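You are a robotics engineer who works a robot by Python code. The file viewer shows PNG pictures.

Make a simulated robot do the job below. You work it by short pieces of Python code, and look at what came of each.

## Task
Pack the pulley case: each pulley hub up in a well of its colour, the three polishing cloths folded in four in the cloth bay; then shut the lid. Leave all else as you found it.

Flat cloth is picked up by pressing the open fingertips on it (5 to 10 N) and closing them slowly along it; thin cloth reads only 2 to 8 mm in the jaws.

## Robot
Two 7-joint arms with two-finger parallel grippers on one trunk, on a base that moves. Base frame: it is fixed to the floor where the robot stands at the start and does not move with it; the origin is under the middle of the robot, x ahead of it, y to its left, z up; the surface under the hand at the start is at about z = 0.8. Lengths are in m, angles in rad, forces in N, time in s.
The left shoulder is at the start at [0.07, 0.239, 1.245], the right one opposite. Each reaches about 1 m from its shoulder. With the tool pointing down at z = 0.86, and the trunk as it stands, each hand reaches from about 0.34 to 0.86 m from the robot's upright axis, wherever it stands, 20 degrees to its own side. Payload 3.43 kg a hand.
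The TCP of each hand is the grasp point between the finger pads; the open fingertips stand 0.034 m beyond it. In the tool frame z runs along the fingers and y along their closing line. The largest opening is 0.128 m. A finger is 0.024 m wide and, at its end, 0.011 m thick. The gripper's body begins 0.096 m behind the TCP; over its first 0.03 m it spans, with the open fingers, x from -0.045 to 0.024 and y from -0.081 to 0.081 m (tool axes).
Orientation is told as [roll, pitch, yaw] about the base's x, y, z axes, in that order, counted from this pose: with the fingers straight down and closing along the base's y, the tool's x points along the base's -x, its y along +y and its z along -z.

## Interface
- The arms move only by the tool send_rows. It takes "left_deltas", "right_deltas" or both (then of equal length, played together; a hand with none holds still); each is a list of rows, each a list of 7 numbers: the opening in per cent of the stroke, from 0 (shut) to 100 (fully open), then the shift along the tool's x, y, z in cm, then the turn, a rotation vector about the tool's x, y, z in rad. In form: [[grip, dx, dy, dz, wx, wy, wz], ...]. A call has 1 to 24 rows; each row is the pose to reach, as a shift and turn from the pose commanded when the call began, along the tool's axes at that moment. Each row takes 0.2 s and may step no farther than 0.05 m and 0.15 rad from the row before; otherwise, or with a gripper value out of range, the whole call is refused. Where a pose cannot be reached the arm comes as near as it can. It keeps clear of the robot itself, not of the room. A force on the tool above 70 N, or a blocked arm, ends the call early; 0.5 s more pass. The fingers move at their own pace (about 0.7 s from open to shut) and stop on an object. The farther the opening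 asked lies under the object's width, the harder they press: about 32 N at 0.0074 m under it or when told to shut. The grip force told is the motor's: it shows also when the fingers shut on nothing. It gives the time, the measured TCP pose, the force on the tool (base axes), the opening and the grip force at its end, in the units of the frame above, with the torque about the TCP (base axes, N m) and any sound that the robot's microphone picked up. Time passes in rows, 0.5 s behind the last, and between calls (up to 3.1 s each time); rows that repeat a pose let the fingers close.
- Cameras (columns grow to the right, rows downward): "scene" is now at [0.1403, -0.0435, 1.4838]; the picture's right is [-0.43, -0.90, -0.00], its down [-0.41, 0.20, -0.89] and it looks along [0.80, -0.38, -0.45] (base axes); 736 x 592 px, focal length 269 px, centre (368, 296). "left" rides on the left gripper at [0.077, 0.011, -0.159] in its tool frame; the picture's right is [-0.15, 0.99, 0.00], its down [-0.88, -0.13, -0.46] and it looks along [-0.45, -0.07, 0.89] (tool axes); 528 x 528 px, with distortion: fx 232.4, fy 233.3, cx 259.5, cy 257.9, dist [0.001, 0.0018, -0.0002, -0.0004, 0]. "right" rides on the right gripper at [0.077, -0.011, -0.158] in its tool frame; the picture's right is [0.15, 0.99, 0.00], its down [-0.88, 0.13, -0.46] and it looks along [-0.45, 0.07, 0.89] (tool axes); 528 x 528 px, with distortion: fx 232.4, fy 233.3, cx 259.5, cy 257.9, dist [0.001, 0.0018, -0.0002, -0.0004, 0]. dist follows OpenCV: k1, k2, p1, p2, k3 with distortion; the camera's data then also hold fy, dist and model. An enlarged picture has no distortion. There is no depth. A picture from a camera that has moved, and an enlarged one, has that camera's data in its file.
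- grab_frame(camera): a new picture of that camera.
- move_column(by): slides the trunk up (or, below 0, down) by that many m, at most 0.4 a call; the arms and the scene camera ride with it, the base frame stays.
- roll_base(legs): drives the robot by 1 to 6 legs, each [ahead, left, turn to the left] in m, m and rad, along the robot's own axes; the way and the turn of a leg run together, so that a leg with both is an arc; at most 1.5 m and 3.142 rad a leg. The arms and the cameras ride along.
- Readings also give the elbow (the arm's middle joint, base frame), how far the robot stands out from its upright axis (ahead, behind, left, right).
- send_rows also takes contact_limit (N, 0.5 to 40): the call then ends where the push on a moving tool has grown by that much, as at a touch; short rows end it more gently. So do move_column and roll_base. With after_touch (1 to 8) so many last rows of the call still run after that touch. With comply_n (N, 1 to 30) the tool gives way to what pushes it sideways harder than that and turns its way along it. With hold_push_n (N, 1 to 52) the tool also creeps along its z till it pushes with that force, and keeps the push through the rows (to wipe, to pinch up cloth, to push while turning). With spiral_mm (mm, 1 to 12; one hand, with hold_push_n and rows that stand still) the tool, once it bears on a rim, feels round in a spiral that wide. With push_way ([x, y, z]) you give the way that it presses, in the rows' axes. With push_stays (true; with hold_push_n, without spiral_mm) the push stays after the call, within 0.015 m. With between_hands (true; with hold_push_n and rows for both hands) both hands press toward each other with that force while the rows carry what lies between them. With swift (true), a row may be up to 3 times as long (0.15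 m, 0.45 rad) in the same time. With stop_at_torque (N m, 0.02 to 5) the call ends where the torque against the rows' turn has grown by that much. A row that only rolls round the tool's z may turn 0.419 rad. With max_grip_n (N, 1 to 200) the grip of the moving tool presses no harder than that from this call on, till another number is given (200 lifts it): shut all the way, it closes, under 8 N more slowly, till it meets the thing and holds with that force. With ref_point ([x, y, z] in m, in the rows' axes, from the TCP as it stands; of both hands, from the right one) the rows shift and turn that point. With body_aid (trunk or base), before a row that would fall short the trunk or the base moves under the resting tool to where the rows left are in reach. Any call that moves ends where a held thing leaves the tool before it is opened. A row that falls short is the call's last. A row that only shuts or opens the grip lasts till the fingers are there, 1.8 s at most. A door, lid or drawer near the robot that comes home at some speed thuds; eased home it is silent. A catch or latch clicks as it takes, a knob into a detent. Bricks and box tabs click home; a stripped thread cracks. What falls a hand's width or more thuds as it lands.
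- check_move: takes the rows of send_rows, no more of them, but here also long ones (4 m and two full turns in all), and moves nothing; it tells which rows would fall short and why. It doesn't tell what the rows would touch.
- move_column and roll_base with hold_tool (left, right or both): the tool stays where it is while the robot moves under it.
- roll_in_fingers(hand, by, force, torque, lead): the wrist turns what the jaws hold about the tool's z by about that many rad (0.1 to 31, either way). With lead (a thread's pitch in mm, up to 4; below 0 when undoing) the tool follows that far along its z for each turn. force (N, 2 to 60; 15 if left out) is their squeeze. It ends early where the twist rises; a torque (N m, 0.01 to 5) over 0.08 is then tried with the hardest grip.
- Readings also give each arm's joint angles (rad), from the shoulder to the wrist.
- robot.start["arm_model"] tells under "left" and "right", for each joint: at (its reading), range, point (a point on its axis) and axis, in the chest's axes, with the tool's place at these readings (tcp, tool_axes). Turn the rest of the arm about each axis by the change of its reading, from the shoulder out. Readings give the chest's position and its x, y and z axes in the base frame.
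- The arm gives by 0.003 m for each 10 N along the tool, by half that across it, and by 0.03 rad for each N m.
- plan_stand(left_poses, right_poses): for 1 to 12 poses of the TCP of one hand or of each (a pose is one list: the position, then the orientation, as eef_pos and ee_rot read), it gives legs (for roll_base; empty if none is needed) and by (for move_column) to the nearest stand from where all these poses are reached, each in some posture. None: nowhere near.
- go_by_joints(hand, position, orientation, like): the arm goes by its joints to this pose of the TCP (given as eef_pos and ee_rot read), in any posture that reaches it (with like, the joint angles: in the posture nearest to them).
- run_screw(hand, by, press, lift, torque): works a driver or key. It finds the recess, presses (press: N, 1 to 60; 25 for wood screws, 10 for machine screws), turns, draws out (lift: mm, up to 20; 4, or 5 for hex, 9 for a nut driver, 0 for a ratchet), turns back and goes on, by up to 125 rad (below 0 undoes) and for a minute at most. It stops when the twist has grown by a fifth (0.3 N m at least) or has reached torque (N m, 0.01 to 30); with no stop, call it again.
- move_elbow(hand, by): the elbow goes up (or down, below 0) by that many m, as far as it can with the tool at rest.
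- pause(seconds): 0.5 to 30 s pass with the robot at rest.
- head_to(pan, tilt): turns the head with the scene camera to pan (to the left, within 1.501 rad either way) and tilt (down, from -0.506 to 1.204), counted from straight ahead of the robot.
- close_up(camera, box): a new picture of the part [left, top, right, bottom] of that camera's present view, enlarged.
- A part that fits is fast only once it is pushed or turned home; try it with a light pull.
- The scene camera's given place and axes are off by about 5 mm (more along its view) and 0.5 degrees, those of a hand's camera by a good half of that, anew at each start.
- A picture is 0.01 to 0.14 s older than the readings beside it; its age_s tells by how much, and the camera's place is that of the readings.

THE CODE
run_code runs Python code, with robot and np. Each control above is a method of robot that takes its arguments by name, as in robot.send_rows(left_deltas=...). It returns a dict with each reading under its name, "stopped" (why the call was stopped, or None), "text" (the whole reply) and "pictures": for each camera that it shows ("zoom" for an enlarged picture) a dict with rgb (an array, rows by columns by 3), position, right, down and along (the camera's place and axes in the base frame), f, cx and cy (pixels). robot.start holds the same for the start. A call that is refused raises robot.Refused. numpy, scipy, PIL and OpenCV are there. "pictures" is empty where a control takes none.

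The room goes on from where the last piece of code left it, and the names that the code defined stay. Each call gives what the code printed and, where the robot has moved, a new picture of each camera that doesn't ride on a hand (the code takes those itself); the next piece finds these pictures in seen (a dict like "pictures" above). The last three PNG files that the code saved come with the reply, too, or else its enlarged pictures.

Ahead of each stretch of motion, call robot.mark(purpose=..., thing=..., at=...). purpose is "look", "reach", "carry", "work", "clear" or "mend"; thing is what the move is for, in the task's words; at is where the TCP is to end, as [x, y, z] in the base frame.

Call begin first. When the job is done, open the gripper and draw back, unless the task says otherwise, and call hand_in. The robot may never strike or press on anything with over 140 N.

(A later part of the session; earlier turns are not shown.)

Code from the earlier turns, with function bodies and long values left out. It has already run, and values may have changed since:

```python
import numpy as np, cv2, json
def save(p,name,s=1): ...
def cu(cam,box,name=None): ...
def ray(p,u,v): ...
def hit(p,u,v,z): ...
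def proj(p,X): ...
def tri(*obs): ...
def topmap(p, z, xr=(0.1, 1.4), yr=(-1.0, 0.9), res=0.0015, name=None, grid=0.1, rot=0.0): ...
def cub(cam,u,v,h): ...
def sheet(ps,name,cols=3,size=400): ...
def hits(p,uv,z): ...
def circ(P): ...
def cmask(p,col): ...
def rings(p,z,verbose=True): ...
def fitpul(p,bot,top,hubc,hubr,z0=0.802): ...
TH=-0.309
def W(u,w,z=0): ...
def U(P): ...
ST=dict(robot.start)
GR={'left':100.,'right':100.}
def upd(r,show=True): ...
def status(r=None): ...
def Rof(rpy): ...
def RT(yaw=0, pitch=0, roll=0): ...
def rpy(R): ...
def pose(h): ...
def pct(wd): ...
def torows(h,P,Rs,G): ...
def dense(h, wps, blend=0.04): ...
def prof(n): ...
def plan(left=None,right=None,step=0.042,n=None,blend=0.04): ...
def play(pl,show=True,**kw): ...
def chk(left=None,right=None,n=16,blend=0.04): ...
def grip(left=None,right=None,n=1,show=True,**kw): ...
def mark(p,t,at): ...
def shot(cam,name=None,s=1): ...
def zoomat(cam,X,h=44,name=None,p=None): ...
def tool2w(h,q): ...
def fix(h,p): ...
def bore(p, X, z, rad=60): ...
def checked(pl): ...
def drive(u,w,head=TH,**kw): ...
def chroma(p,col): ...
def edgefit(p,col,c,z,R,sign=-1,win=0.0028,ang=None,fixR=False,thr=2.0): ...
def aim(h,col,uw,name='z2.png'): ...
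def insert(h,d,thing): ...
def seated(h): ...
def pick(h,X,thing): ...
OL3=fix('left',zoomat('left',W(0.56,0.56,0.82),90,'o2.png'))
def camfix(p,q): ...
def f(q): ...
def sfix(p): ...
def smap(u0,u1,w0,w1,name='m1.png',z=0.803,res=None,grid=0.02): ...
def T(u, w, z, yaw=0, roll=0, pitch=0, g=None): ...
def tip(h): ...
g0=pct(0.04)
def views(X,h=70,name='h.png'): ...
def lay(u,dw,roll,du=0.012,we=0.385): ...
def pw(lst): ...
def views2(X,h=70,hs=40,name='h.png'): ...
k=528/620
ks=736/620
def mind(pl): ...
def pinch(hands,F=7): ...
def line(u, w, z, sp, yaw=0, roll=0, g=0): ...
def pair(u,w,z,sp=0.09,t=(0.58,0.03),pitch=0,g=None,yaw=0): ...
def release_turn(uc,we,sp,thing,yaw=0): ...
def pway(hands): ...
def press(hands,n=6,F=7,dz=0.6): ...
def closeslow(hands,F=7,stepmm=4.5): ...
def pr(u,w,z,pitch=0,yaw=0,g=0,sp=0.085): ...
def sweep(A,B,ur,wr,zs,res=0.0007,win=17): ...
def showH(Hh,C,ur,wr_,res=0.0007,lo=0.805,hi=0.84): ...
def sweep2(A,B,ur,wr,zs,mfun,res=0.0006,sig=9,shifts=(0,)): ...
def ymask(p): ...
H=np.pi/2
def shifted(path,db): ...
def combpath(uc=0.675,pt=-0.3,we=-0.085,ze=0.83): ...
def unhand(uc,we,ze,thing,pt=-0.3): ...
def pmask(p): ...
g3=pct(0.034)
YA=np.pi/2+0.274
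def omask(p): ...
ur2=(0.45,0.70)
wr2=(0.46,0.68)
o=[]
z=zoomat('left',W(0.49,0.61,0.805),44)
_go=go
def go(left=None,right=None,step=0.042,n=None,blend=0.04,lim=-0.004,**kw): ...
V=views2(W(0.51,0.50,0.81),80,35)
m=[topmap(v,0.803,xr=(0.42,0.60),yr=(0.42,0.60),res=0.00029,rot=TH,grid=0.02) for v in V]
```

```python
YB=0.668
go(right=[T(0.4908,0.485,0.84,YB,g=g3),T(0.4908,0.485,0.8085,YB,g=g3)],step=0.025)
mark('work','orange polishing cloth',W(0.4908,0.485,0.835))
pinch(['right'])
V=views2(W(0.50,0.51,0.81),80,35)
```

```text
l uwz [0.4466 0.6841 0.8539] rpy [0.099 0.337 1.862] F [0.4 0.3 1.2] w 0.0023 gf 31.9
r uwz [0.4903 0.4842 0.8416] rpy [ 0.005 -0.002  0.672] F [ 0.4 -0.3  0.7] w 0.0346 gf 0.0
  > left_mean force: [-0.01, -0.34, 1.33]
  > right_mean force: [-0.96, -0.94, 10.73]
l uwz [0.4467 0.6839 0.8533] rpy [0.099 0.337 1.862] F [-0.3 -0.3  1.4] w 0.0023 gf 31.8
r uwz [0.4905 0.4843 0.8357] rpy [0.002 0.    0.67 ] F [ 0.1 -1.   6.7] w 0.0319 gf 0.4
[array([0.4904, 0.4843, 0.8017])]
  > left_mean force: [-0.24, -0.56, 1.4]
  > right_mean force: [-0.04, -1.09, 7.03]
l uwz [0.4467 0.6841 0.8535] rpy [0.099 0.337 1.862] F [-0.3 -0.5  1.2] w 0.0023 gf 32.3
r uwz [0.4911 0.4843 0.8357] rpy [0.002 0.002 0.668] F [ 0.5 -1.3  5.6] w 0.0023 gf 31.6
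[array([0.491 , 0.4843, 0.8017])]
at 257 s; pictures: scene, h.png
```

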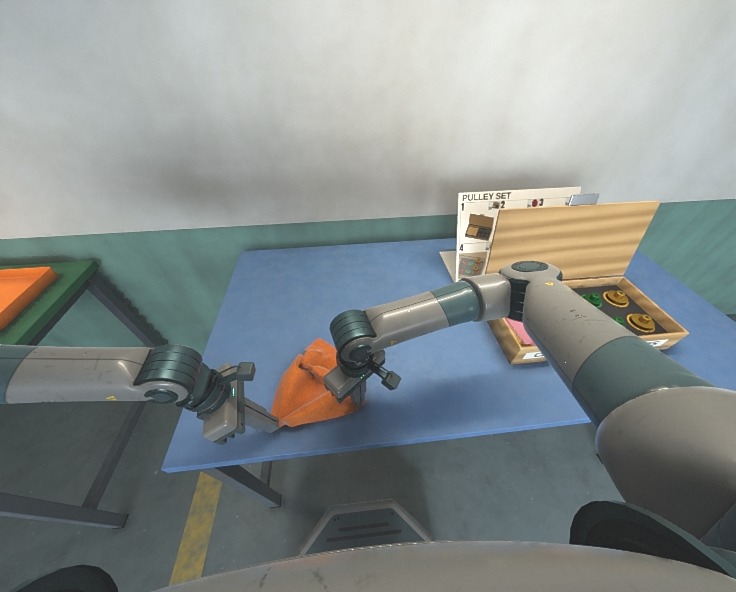

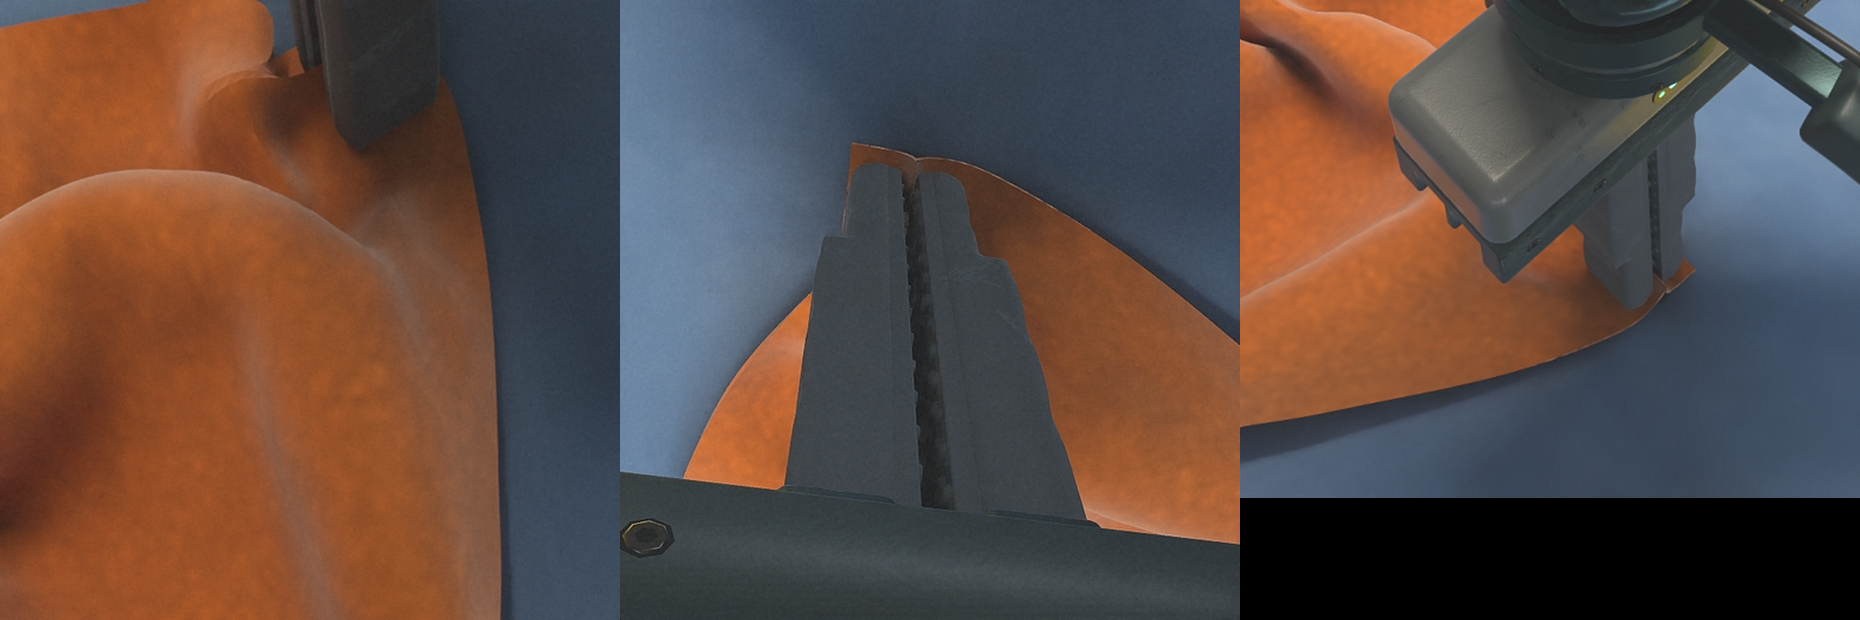

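```python
def hang(u,w,z,sp=0.198,pitch=0,g=0,roll=-0.13): return [T(u+0.004,w+sp/2,z,H,roll=roll,pitch=pitch,g=g),T(u-0.004,w-sp/2,z,0,pitch=pitch,g=g)]
pth=[[T(0.47,0.668,0.93,1.7,roll=-0.25,g=0),T(0.495,0.476,0.92,0.35,g=0)],hang(0.56,0.54,1.07),hang(0.76,0.48,1.09)]
mark('work','orange polishing cloth',pth[-1][0][0])
print(checked(plan(**pw(pth+[hang(0.70,0.48,1.0),hang(0.48,0.48,0.81)]),n=24))[:300])
go(**pw(pth),step=0.028,blend=0.06)
V=views2(W(0.76,0.48,0.97),200,70)
```

```text
every row is in reach
l uwz [0.7632 0.5807 1.1242] rpy [-0.003  0.124  1.574] F [-0.4  0.3  0.1] w 0.0023 gf 31.9
r uwz [0.7556 0.381  1.122 ] rpy [ 0.002 -0.003  0.002] F [0.5 0.1 0. ] w 0.0023 gf 32.0
at 264 s; pictures: scene, h.png
```

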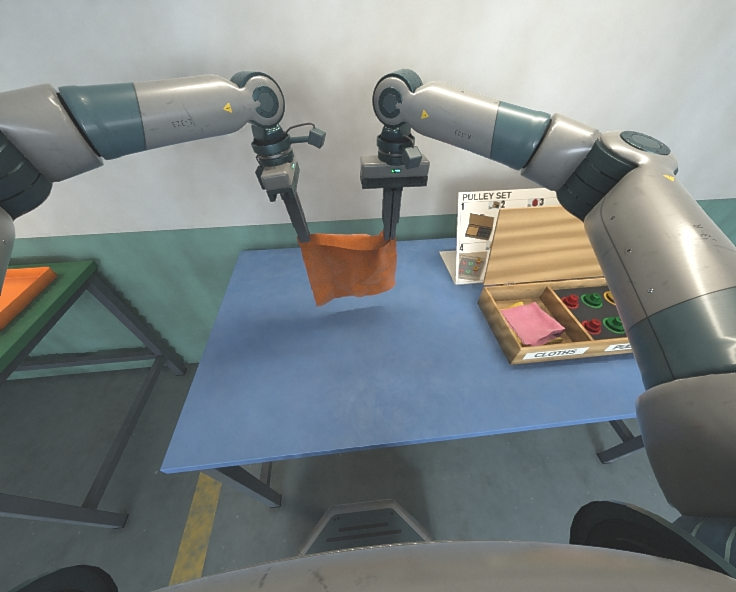

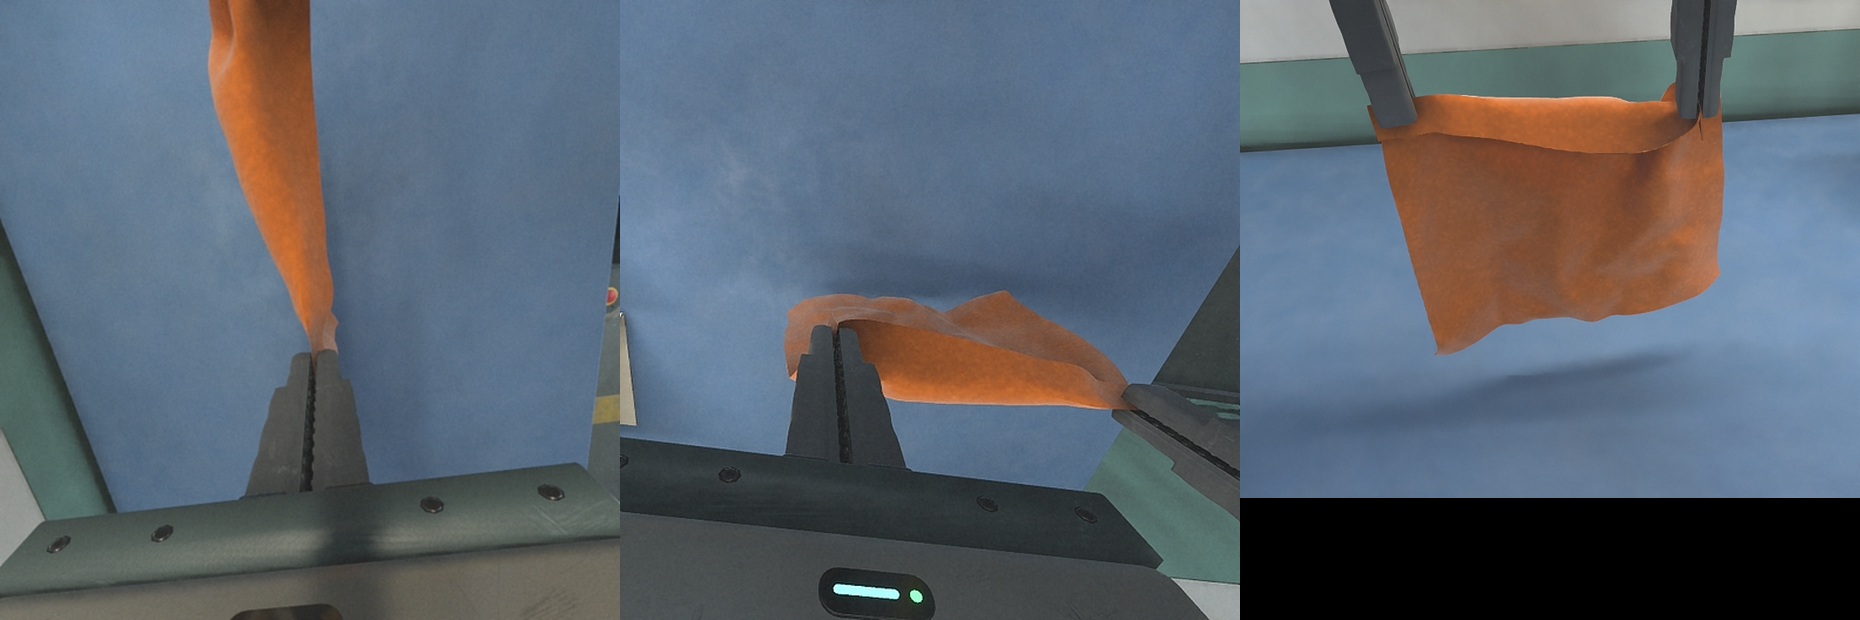

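```python
z1=zoomat('left',W(0.78,0.39,0.92),90);z2=zoomat('right',W(0.77,0.39,0.95),70);z3=zoomat('scene',W(0.77,0.42,0.95),45)
sheet([z1,z2,z3],'h.png',cols=3,size=620)
for uv in((199,353),(478,280),(350,320)):
    o,d=ray(V[2],uv[0]*ks,uv[1]*ks);o=U(o);d=U(d);print(o+d*(0.76-o[0])/d[0])
```

```text
[0.76   0.5819 0.8606]
[0.76   0.3535 0.9213]
[0.76   0.4565 0.8864]
at 264 s; pictures: h.png
```

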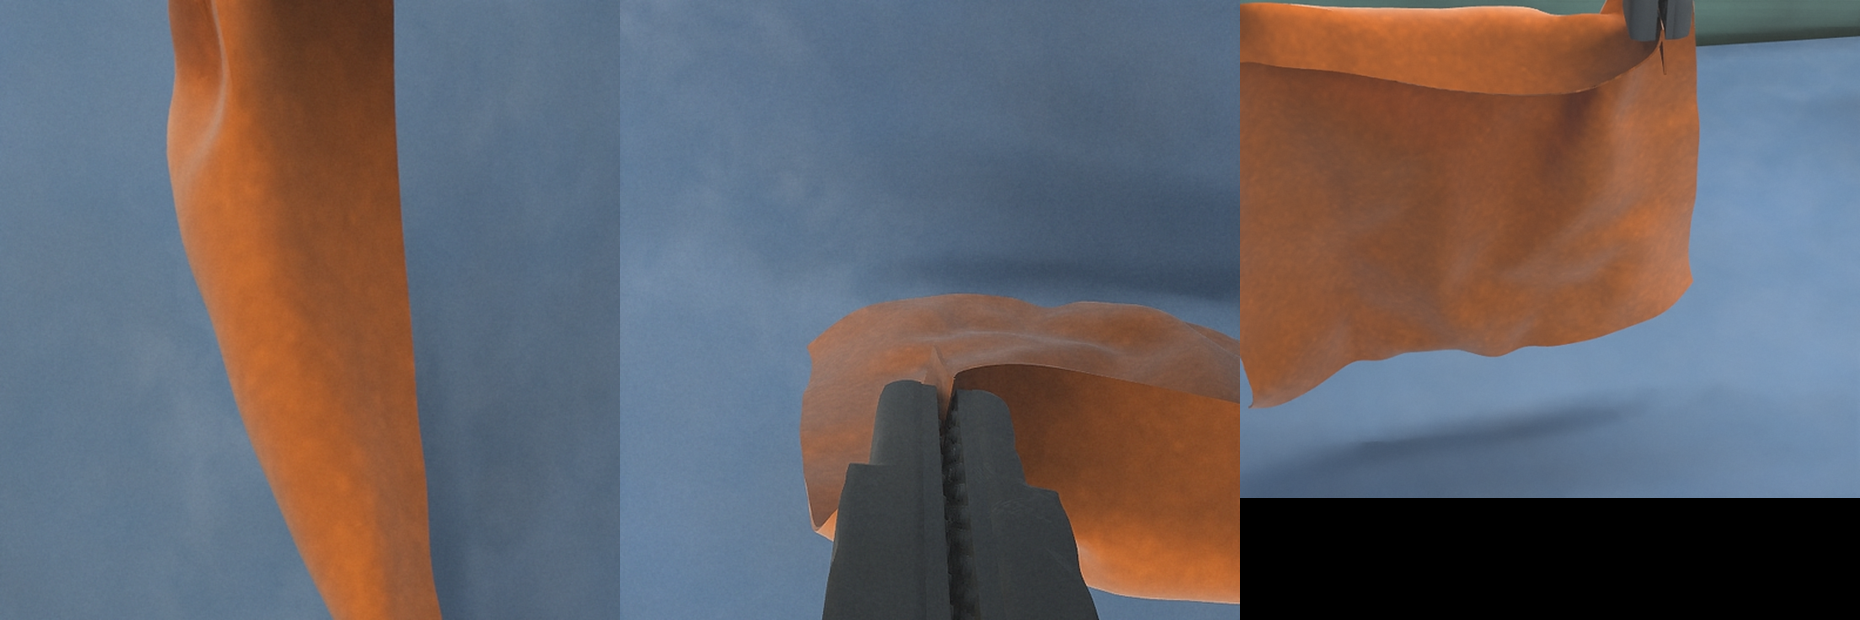

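```python
pth=[hang(0.745,0.48,1.04),hang(0.62,0.48,0.95,pitch=0.15),hang(0.50,0.48,0.875,pitch=0.3),hang(0.47,0.48,0.85,pitch=0.3),hang(0.478,0.48,0.811,pitch=0.1,roll=-0.08)]
mark('work','orange polishing cloth',pth[-1][0][0])
go(**pw(pth),step=0.022,blend=0.03)
V=views2(W(0.58,0.48,0.81),200,70)
```

```text
l uwz [0.4849 0.5826 0.845 ] rpy [0.098 0.082 1.574] F [-0.4  0.1  1. ] w 0.0023 gf 32.4
r uwz [0.476  0.3814 0.8457] rpy [0.002 0.101 0.004] F [ 0.2 -0.1  0.6] w 0.0023 gf 32.1
at 270 s; pictures: scene, h.png
```

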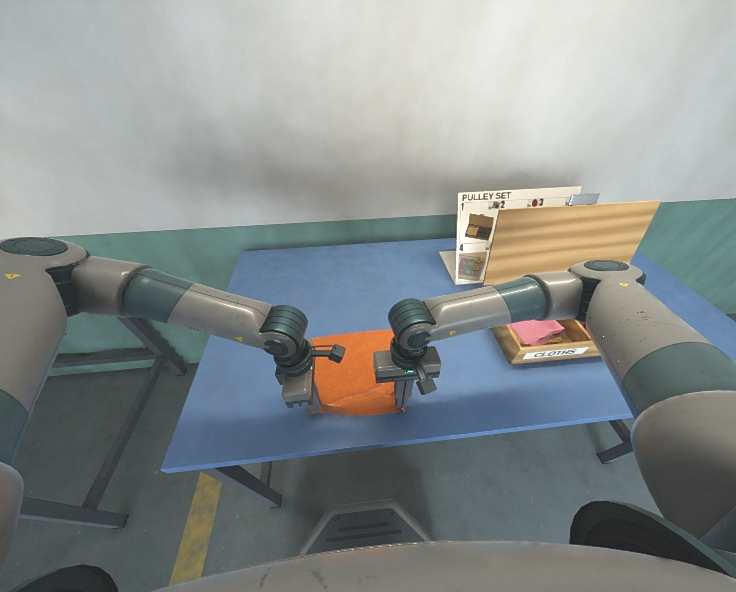

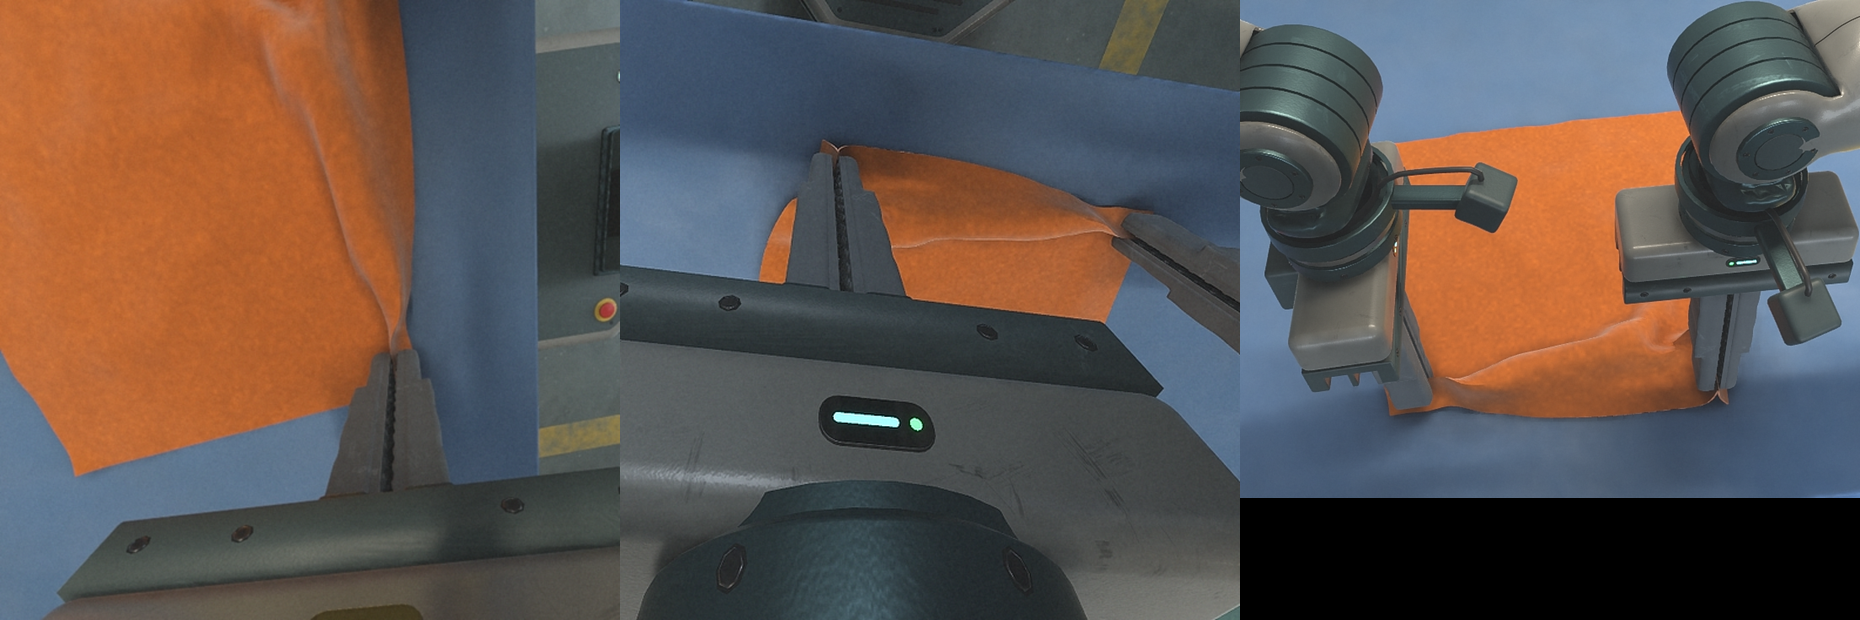

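```python
tl,tr=tip('left'),tip('right')
go(left=[T(tl[0],tl[1],0.8045,H,g=0)],right=[T(tr[0],tr[1],0.8045,0,g=0)],n=3,show=False,lim=-0.01)
rows={}
for h,dv in(('left',W(-0.016,0,0)),('right',W(0,-0.016,0))):
    R=pose(h)[1];rows[h+'_deltas']=[[0,0,0,0.2,0,0,0]]*2+[[g3*f]+list(100*(R.T@dv)*f+[0,0,0.2])+[0,0,0] for f in np.linspace(0.2,1,5)];GR[h]=g3
upd(robot.send_rows(**rows,hold_push_n=3))
tl,tr=tip('left'),tip('right');print(tl,tr)
mark('reach','orange polishing cloth',W(0.70,0.47,0.835))
go(left=[T(tl[0],tl[1],0.86,H,g=g0),T(0.55,0.66,0.91,1.0,g=g0),T(0.71,0.64,0.92,0.3,g=g0)],right=[T(tr[0],tr[1],0.86,0,g=g0),T(0.48,0.29,0.92,0,g=g0)],blend=0.04,lim=-0.01)
ZO=smap(0.41,0.77,0.29,0.65)
```

```text
l uwz [0.4662 0.5798 0.8371] rpy [ 0.005 -0.004  1.573] F [ 0.7 -0.6  2.6] w 0.0334 gf 0.1
r uwz [0.4728 0.3656 0.8358] rpy [0.003 0.005 0.   ] F [0.5 0.5 2.8] w 0.0338 gf 0.0
[0.466  0.58   0.8031] [0.4726 0.3657 0.8018]
l uwz [0.7091 0.6398 0.9533] rpy [-0.004  0.     0.3  ] F [-0.6  0.3  0. ] w 0.0407 gf 0.0
r uwz [0.4796 0.2899 0.9542] rpy [-0.005 -0.002 -0.002] F [0.9 0.  0.5] w 0.0403 gf 0.2
at 276 s; pictures: scene, m1.png
```

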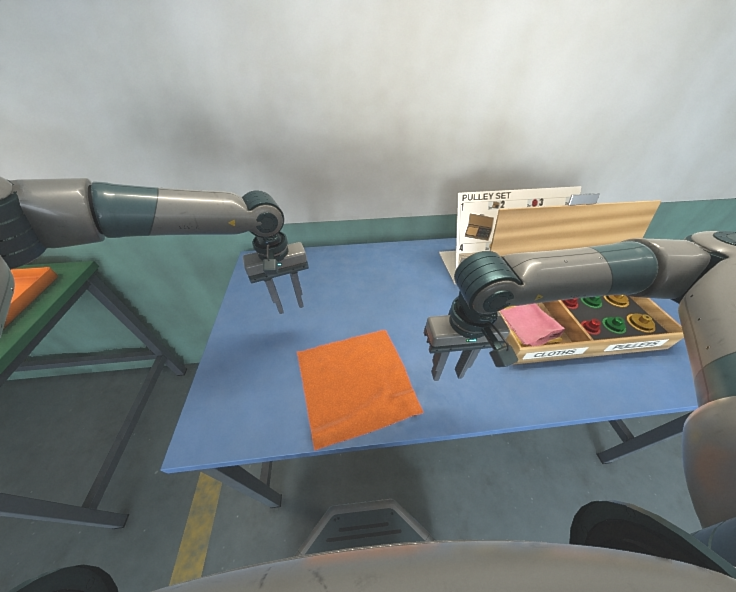

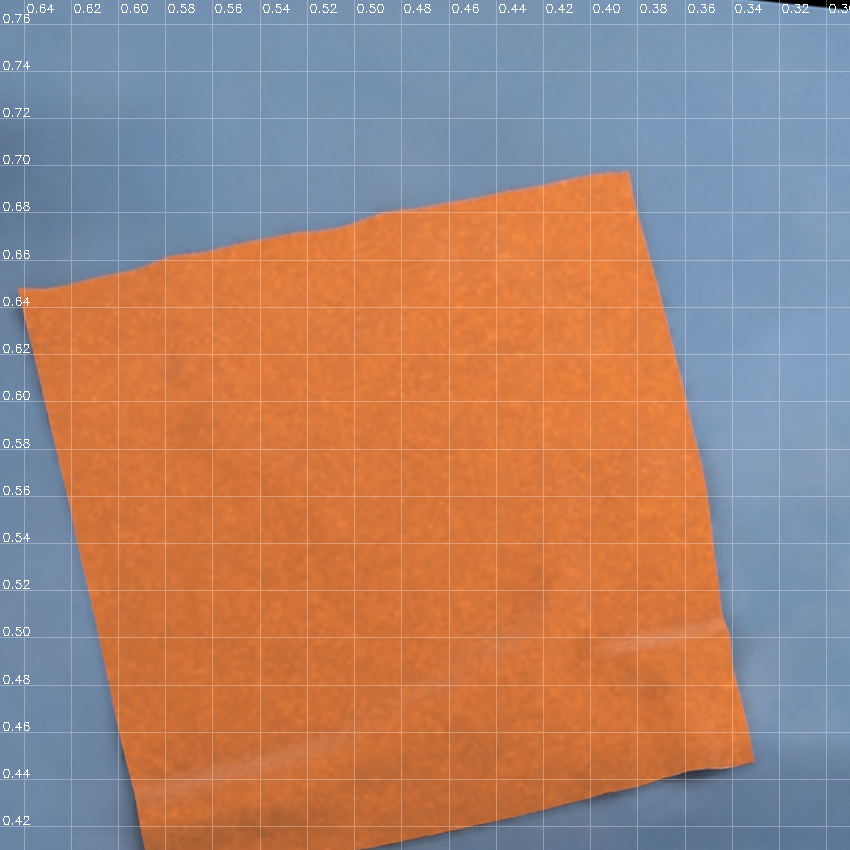

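```python
Z=sfix(zoomat('scene',W(0.54,0.485,0.8),75))
cs,_=cv2.findContours(omask(Z),cv2.RETR_EXTERNAL,cv2.CHAIN_APPROX_NONE);c=max(cs,key=cv2.contourArea)[:,0,:]
P=U(hits(Z,c+.5,0.802))[:,:2];c0=P.mean(0);cor=[]
for a_ in(45,135,225,315):
    d=np.array([np.cos(np.radians(a_)+0.2),np.sin(np.radians(a_)+0.2)]);cor.append(P[(P@d).argmax()])
cor=np.array(cor);print(cor)
fm=(cor[0]+cor[3])/2;nm=(cor[1]+cor[2])/2;cc=(fm+nm)/2;yw=np.arctan2(*(fm-nm)[::-1]);L=np.linalg.norm(fm-nm);print(cc,yw,L)
sp=L-0.05
a_,b_=line(cc[0],cc[1],0.87,sp,yw,g=g0),line(cc[0],cc[1],0.809,sp,yw,g=g0)
mark('reach','orange polishing cloth',b_[0][0])
go(**pw([a_,b_]),step=0.035,blend=0.04)
mark('work','orange polishing cloth',b_[0][0])
pinch(['left','right'])
assert all(ST[h+'_width']>0.0015 for h in('left','right'))
tl,tr=tip('left'),tip('right');c=(tl+tr)/2;sp=np.linalg.norm((tl-tr)[:2]);yw=np.arctan2(tl[1]-tr[1],tl[0]-tr[0]);print(c,sp,yw)
path=[line(c[0],c[1],0.89,sp,yw),line(c[0]+0.01,c[1]-0.01,0.94,sp,yw*0.8),line(0.60,0.42,0.94,sp,0)]
path2=[line(0.60,0.457,0.895,sp,0,-0.12),line(0.60,0.575,0.811,sp,0,-0.4)]
print(checked(plan(**pw(path+path2),step=0.02)))
mark('work','orange polishing cloth',path2[-1][0][0])
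go(**pw(path),step=0.022,blend=0.03)
V=views(W(0.60,0.42,0.87),70)
```

```text
[[0.647  0.6419]
 [0.3937 0.584 ]
 [0.4477 0.331 ]
 [0.697  0.3844]]
[0.5463 0.4853] 0.21798123382504075 0.25737225549443055
l uwz [0.6482 0.5082 0.8433] rpy [0.002 0.002 0.215] F [0.  0.  0.5] w 0.0407 gf 0.1
r uwz [0.4446 0.4631 0.8431] rpy [ 0.    -0.005  0.218] F [ 0.7 -0.2  0.7] w 0.0403 gf 0.0
  > left_mean force: [-0.85, 0.6, 8.33]
  > right_mean force: [0.63, -0.72, 8.27]
l uwz [0.6485 0.5075 0.8351] rpy [-0.002 -0.004  0.213] F [-1.2  0.2  6.6] w 0.0376 gf 0.5
r uwz [0.4448 0.4631 0.8355] rpy [ 0.    -0.003  0.217] F [ 0.3 -0.3  5.7] w 0.0403 gf 0.2
[array([0.6486, 0.5075, 0.8011]), array([0.4449, 0.4631, 0.8015])]
  > left_mean force: [-0.5, 0.22, 6.88]
  > right_mean force: [0.23, -0.37, 6.88]
l uwz [0.6484 0.5076 0.8351] rpy [-0.003  0.002  0.217] F [-0.4  0.7  8.7] w 0.0023 gf 32.0
r uwz [0.4449 0.4635 0.8355] rpy [-0.002  0.     0.211] F [ 0.5 -0.8  6.7] w 0.0023 gf 32.2
[array([0.6484, 0.5075, 0.8011]), array([0.4449, 0.4634, 0.8015])]
[0.5467 0.4855 0.8013] 0.20817596043399428 0.21361075064353463
every row is in reach
l uwz [0.7036 0.4205 0.9702] rpy [ 0.002 -0.004  0.002] F [-0.3  0.4 -0.3] w 0.0023 gf 31.8
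r uwz [0.4963 0.4195 0.9717] rpy [ 0.005 -0.004  0.007] F [0.1 0.1 0. ] w 0.0023 gf 32.1
at 290 s; pictures: scene, h.png
```

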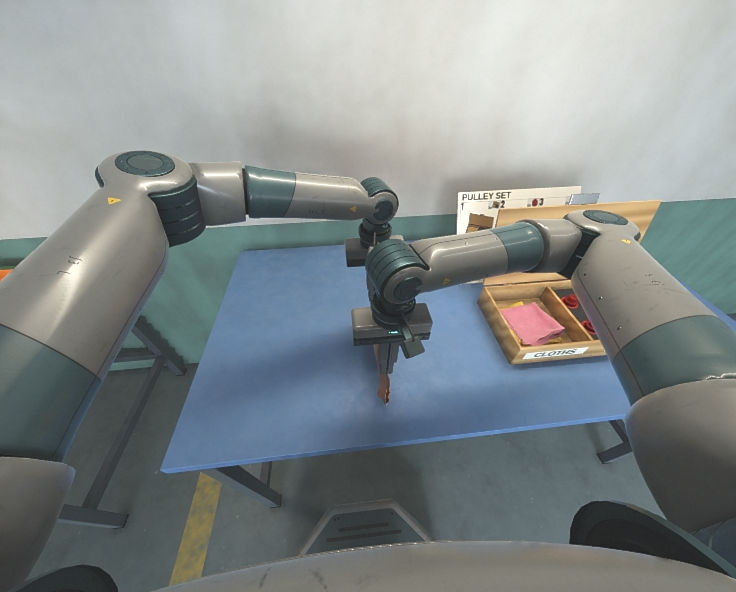

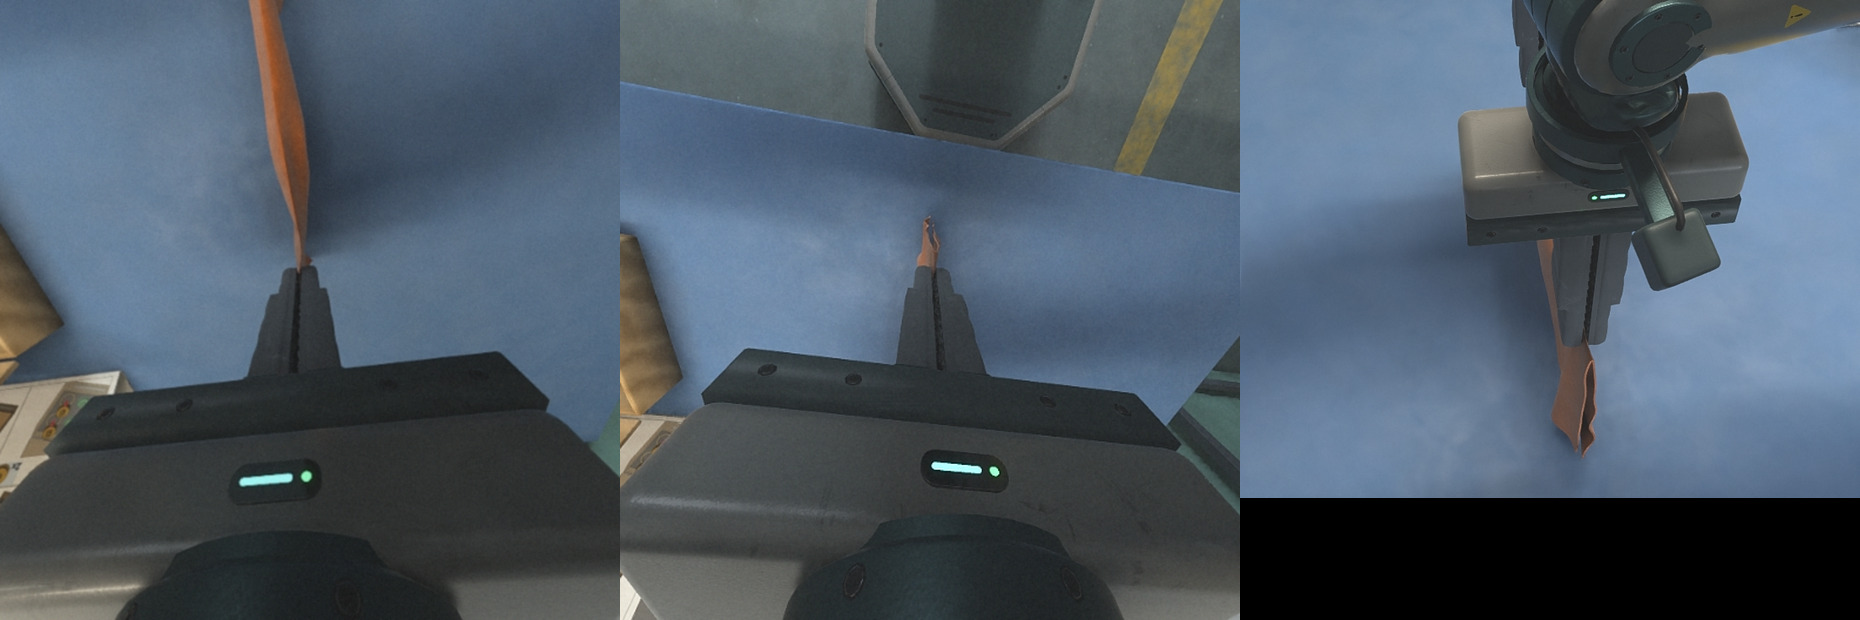

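```python
go(**pw(path2),step=0.018)
print(tip('left'),tip('right'))
g2=pct(0.055)
release_turn(0.60,0.575,sp,'orange polishing cloth')
V=views(W(0.60,0.52,0.8),60)
m=[topmap(v,0.805,xr=(0.44,0.76),yr=(0.36,0.68),res=0.00052,rot=TH,grid=0.02) for v in V];sheet(m,'m1.png',cols=3,size=620)
```

```text
l uwz [0.7041 0.5882 0.8425] rpy [-0.398 -0.002 -0.003] F [-0.1  0.   1.6] w 0.0023 gf 32.2
r uwz [0.4961 0.588  0.8419] rpy [-0.403  0.003 -0.003] F [0.7 0.3 0.3] w 0.0023 gf 32.4
[0.7041 0.575  0.8112] [0.4959 0.5747 0.8106]
[0.045 0.047 0.064 0.069 0.089 0.114 0.123 0.124 0.128 0.134 0.127 0.118
 0.114 0.113 0.115 0.117]
l uwz [0.5998 0.6333 0.9256] rpy [0.002 0.578 1.576] F [ 0.2 -0.2  2.4] w 0.0562 gf 0.1
r uwz [0.6005 0.4233 0.9239] rpy [-0.004  0.033 -1.569] F [-0.1 -0.2  0.3] w 0.0543 gf 0.0
at 300 s; pictures: scene, h.png, m1.png
```

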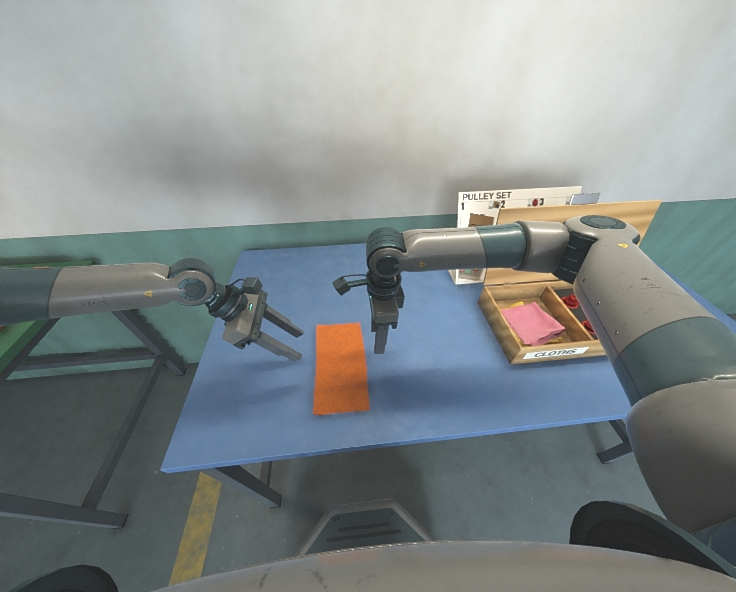

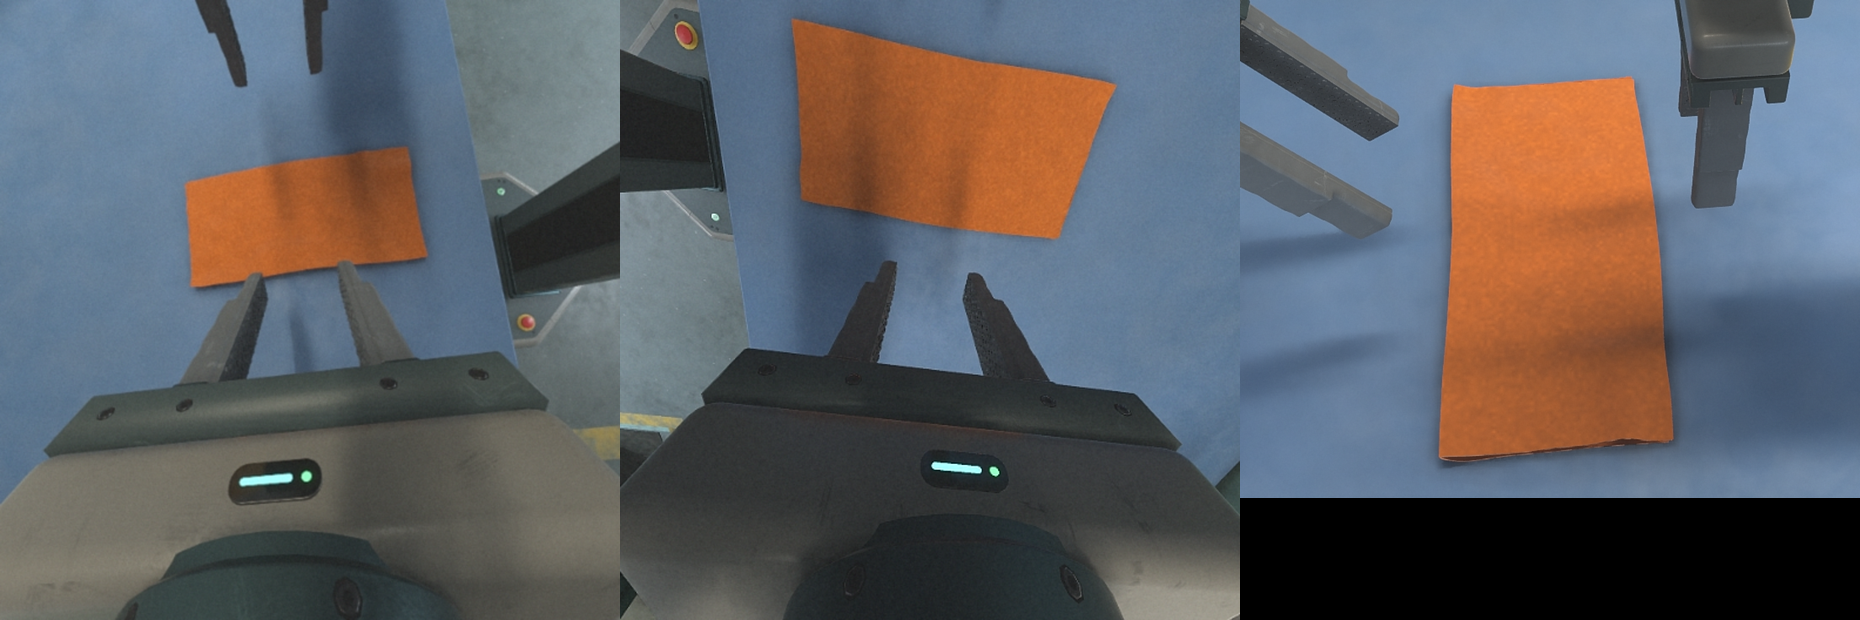

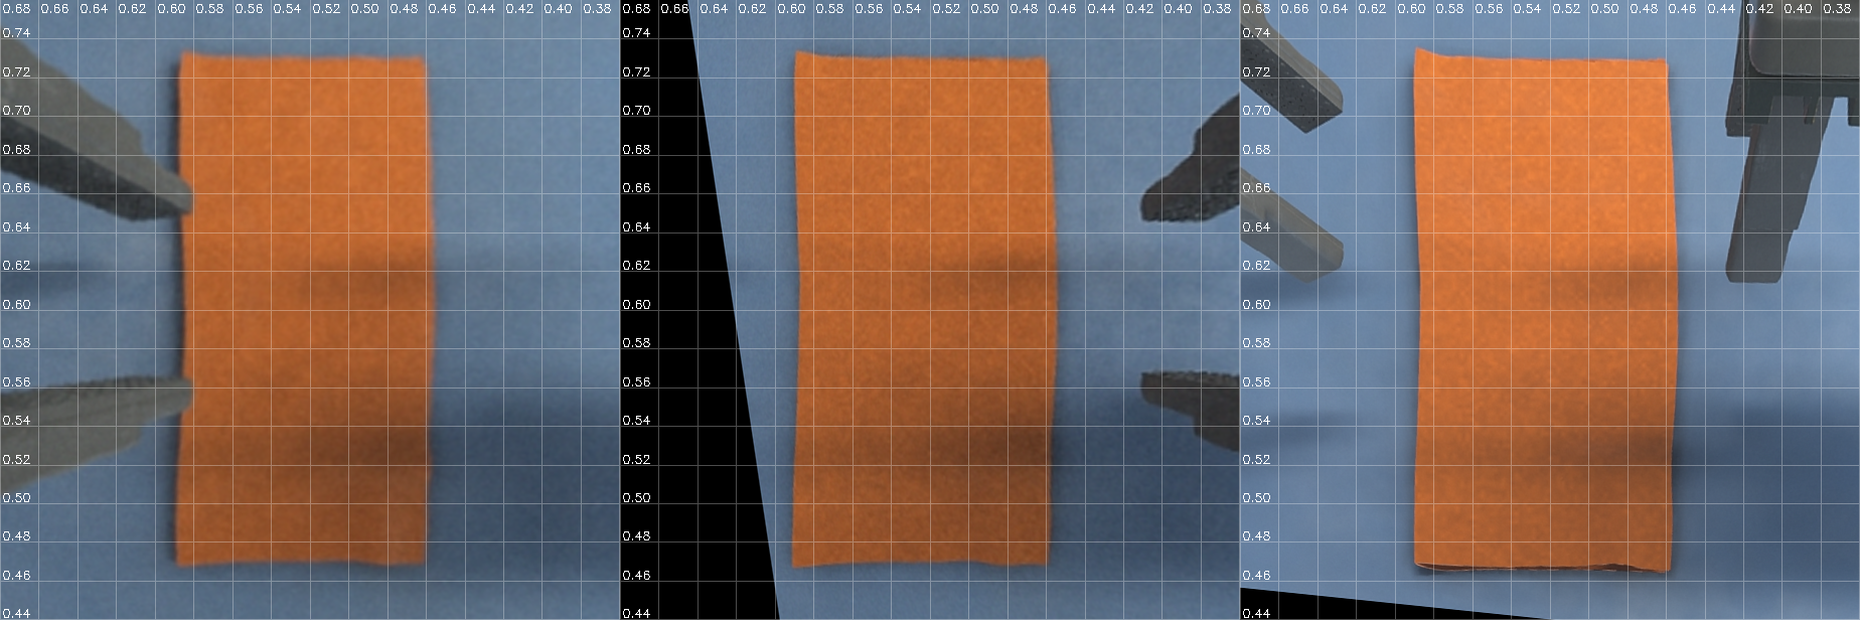

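```python
pp=[pair(0.603,0.519,0.85,g=g2),pair(0.603,0.519,0.8085,g=g2)]
mark('reach','orange polishing cloth',pp[-1][0][0])
go(**pw(pp),step=0.025,blend=0.025)
mark('work','orange polishing cloth',pp[-1][0][0])
pinch(['left','right'],F=9)
assert all(ST[h+'_width']>0.0015 for h in('left','right'))
tl,tr=tip('left'),tip('right');c=(tl+tr)/2;SP=np.linalg.norm((tl-tr)[:2])-0.0015;print(c,SP)
mark('carry','orange polishing cloth',pr(0.688,-0.07,0.84,-0.3,H)[0][0])
go(**pw([pair(c[0],c[1],0.95,sp=SP,g=0)]),step=0.02)
V=views2(W(0.603,0.519,0.885),80,40)
```

```text
l uwz [0.6031 0.5832 0.8436] rpy [0.002 0.578 1.574] F [-0.2  0.   2.4] w 0.0562 gf 0.0
r uwz [0.603  0.4733 0.8433] rpy [ 0.004  0.03  -1.569] F [ 0.6 -0.9  0. ] w 0.0543 gf 0.1
  > left_mean force: [-0.66, -0.11, 4.79]
  > right_mean force: [-0.14, 0.03, 13.66]
l uwz [0.6032 0.5822 0.8367] rpy [0.    0.583 1.566] F [-1.1  0.7  8.3] w 0.0543 gf 0.0
r uwz [0.603  0.4727 0.8368] rpy [ 0.002  0.03  -1.567] F [-0.5 -0.6 10.6] w 0.0543 gf 0.1
[array([0.6031, 0.5635, 0.8083]), array([0.6031, 0.4737, 0.8028])]
  > left_mean force: [-0.3, -0.45, 9.42]
  > right_mean force: [-0.53, -0.03, 9.39]
l uwz [0.6035 0.5814 0.8366] rpy [-0.009  0.585  1.567] F [-0.1 -0.9  9.7] w 0.0084 gf 25.4
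r uwz [0.6029 0.473  0.8368] rpy [ 0.002  0.026 -1.574] F [-0.5  0.   9.4] w 0.0099 gf 32.2
[array([0.6037, 0.5626, 0.8083]), array([0.603 , 0.4738, 0.8028])]
[0.6034 0.5182 0.8055] 0.08724878086989066
l uwz [0.604  0.5798 0.9819] rpy [0.007 0.572 1.569] F [-0.4 -0.4  1.5] w 0.0076 gf 22.5
r uwz [0.603  0.472  0.9813] rpy [ 0.002  0.035 -1.567] F [ 0.  -0.6 -0.1] w 0.0099 gf 31.3
at 317 s; pictures: scene, h.png
```

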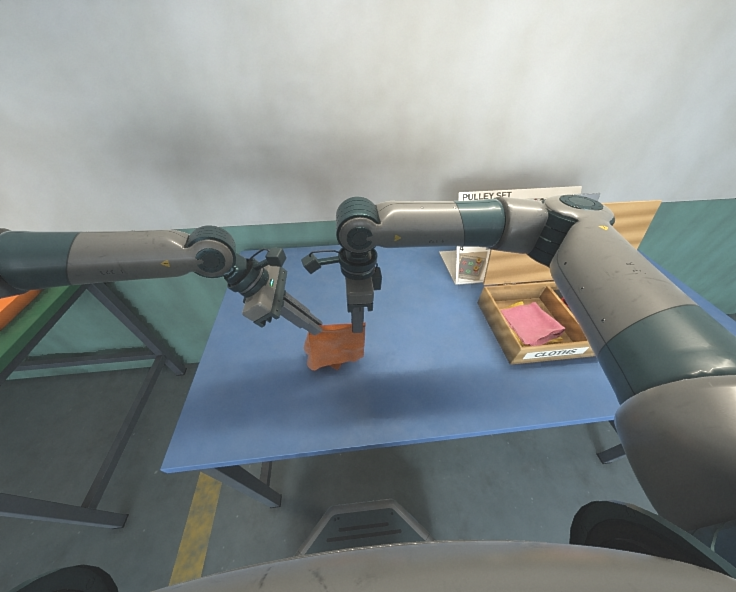

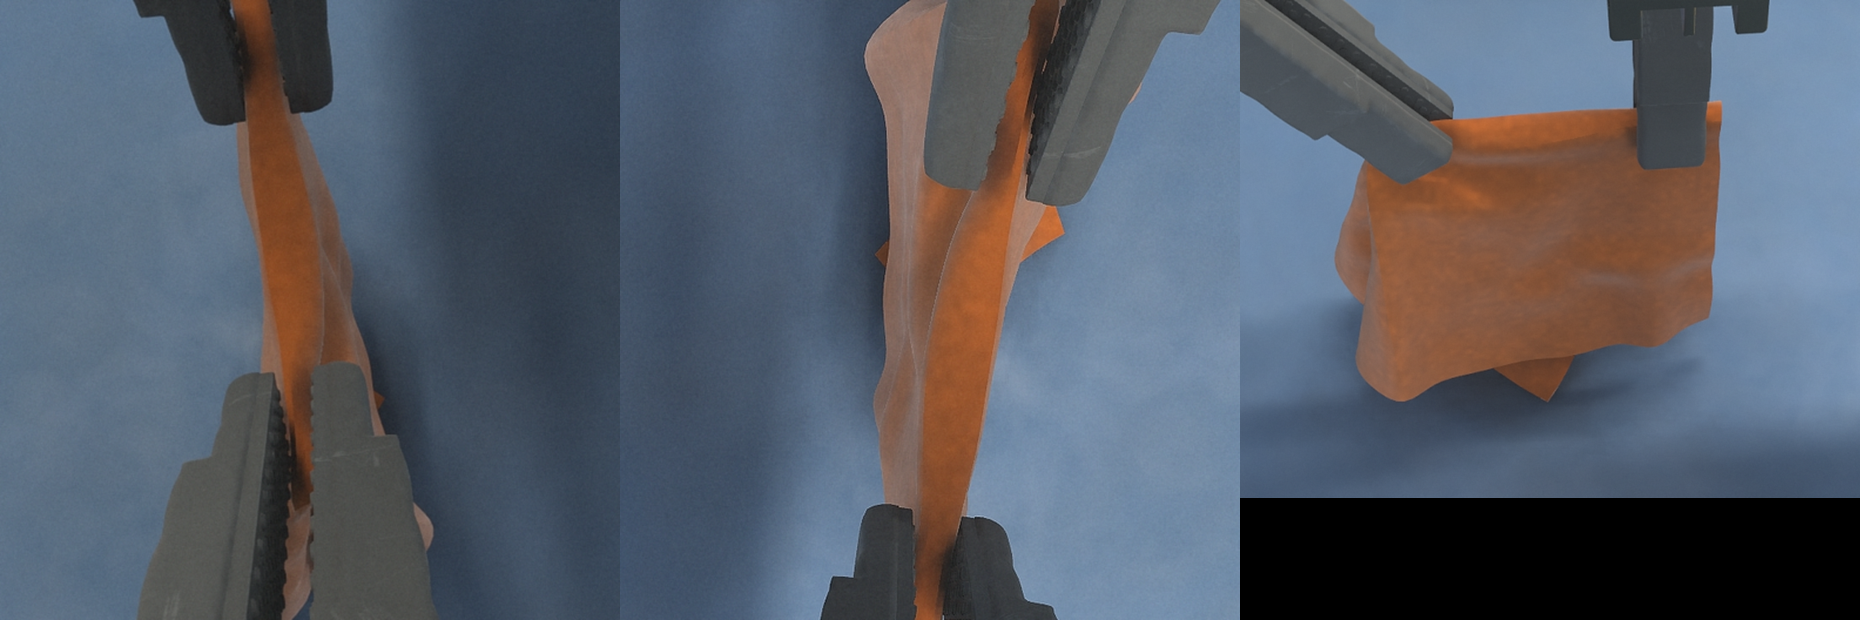

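```python
X,e_=tri((V[0],383*k,400*k),(V[1],256*k,254*k),(V[2],309*ks,401*ks));print('inner near',U(X),e_)
print('inner far',U(hit(V[1],443*k,236*k,0.802)))
def onplane(p,uv,u0):
    o,d=ray(p,*uv);o=U(o);d=U(d);return o+d*(u0-o[0])/d[0]
for n_,uv,u0 in(('outer corner',(468,318),0.595),('ridge end',(481,102),0.603),('ridge left',(195,121),0.603),('near tube',(160,401),0.575)):
    print(n_,onplane(V[2],(uv[0]*ks,uv[1]*ks),u0))
z1=zoomat('left',W(0.603,0.50,0.90),110);z2=zoomat('right',W(0.603,0.54,0.90),110);z3=zoomat('scene',W(0.603,0.52,0.885),30)
sheet([z1,z2,z3],'h.png',cols=3,size=620)
```

```text
inner near [0.5797 0.5312 0.7981] [0.0007, 0.0001, 0.0008]
inner far [0.6439 0.547  0.802 ]
outer corner [0.595  0.4608 0.8283]
ridge end [0.603  0.4536 0.9632]
ridge left [0.603  0.5576 0.9656]
near tube [0.575  0.5902 0.8186]
at 317 s; pictures: h.png
```

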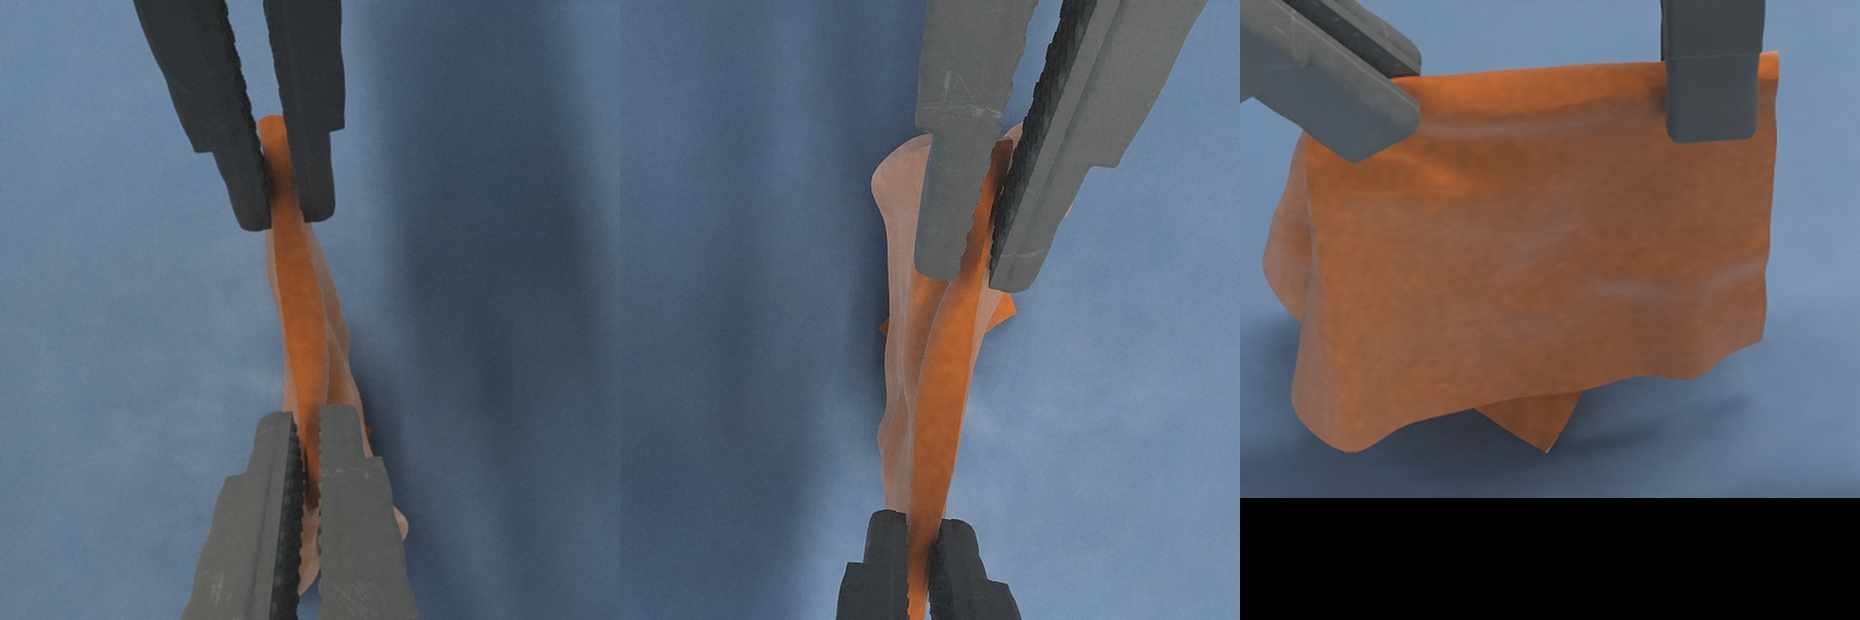

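```python
def RH(phi,dz=0.035,dr=0.0,dd=0.0,g=0):
    # right hand swung by phi about the left pinch; dr outward along the ridge, dd deeper into the cloth
    c,s=np.cos(phi),np.sin(phi);w0,z0=-0.087-dr,-0.012-dd
    return T(0.603,0.56+w0*c-z0*s,0.962+dz+w0*s+z0*c,-H,roll=0.03+phi,g=g)
tl=tip('left');LH=T(tl[0],tl[1],tl[2]+0.035,H,roll=-0.575,g=0)
mark('mend','orange polishing cloth',RH(0.6)[0])
go(left=[LH],right=[RH(0.2,0.012),RH(0.4,0.024),RH(0.6)],step=0.025)
V=views2(W(0.603,0.53,0.90),110,36)
```

```text
l uwz [0.6037 0.5795 1.0162] rpy [0.    0.576 1.573] F [-0.2 -0.3  1.4] w 0.0076 gf 22.6
r uwz [0.6028 0.4749 0.9647] rpy [ 0.     0.63  -1.573] F [-1.1 -1.1  0.4] w 0.0099 gf 31.5
at 321 s; pictures: scene, h.png
```

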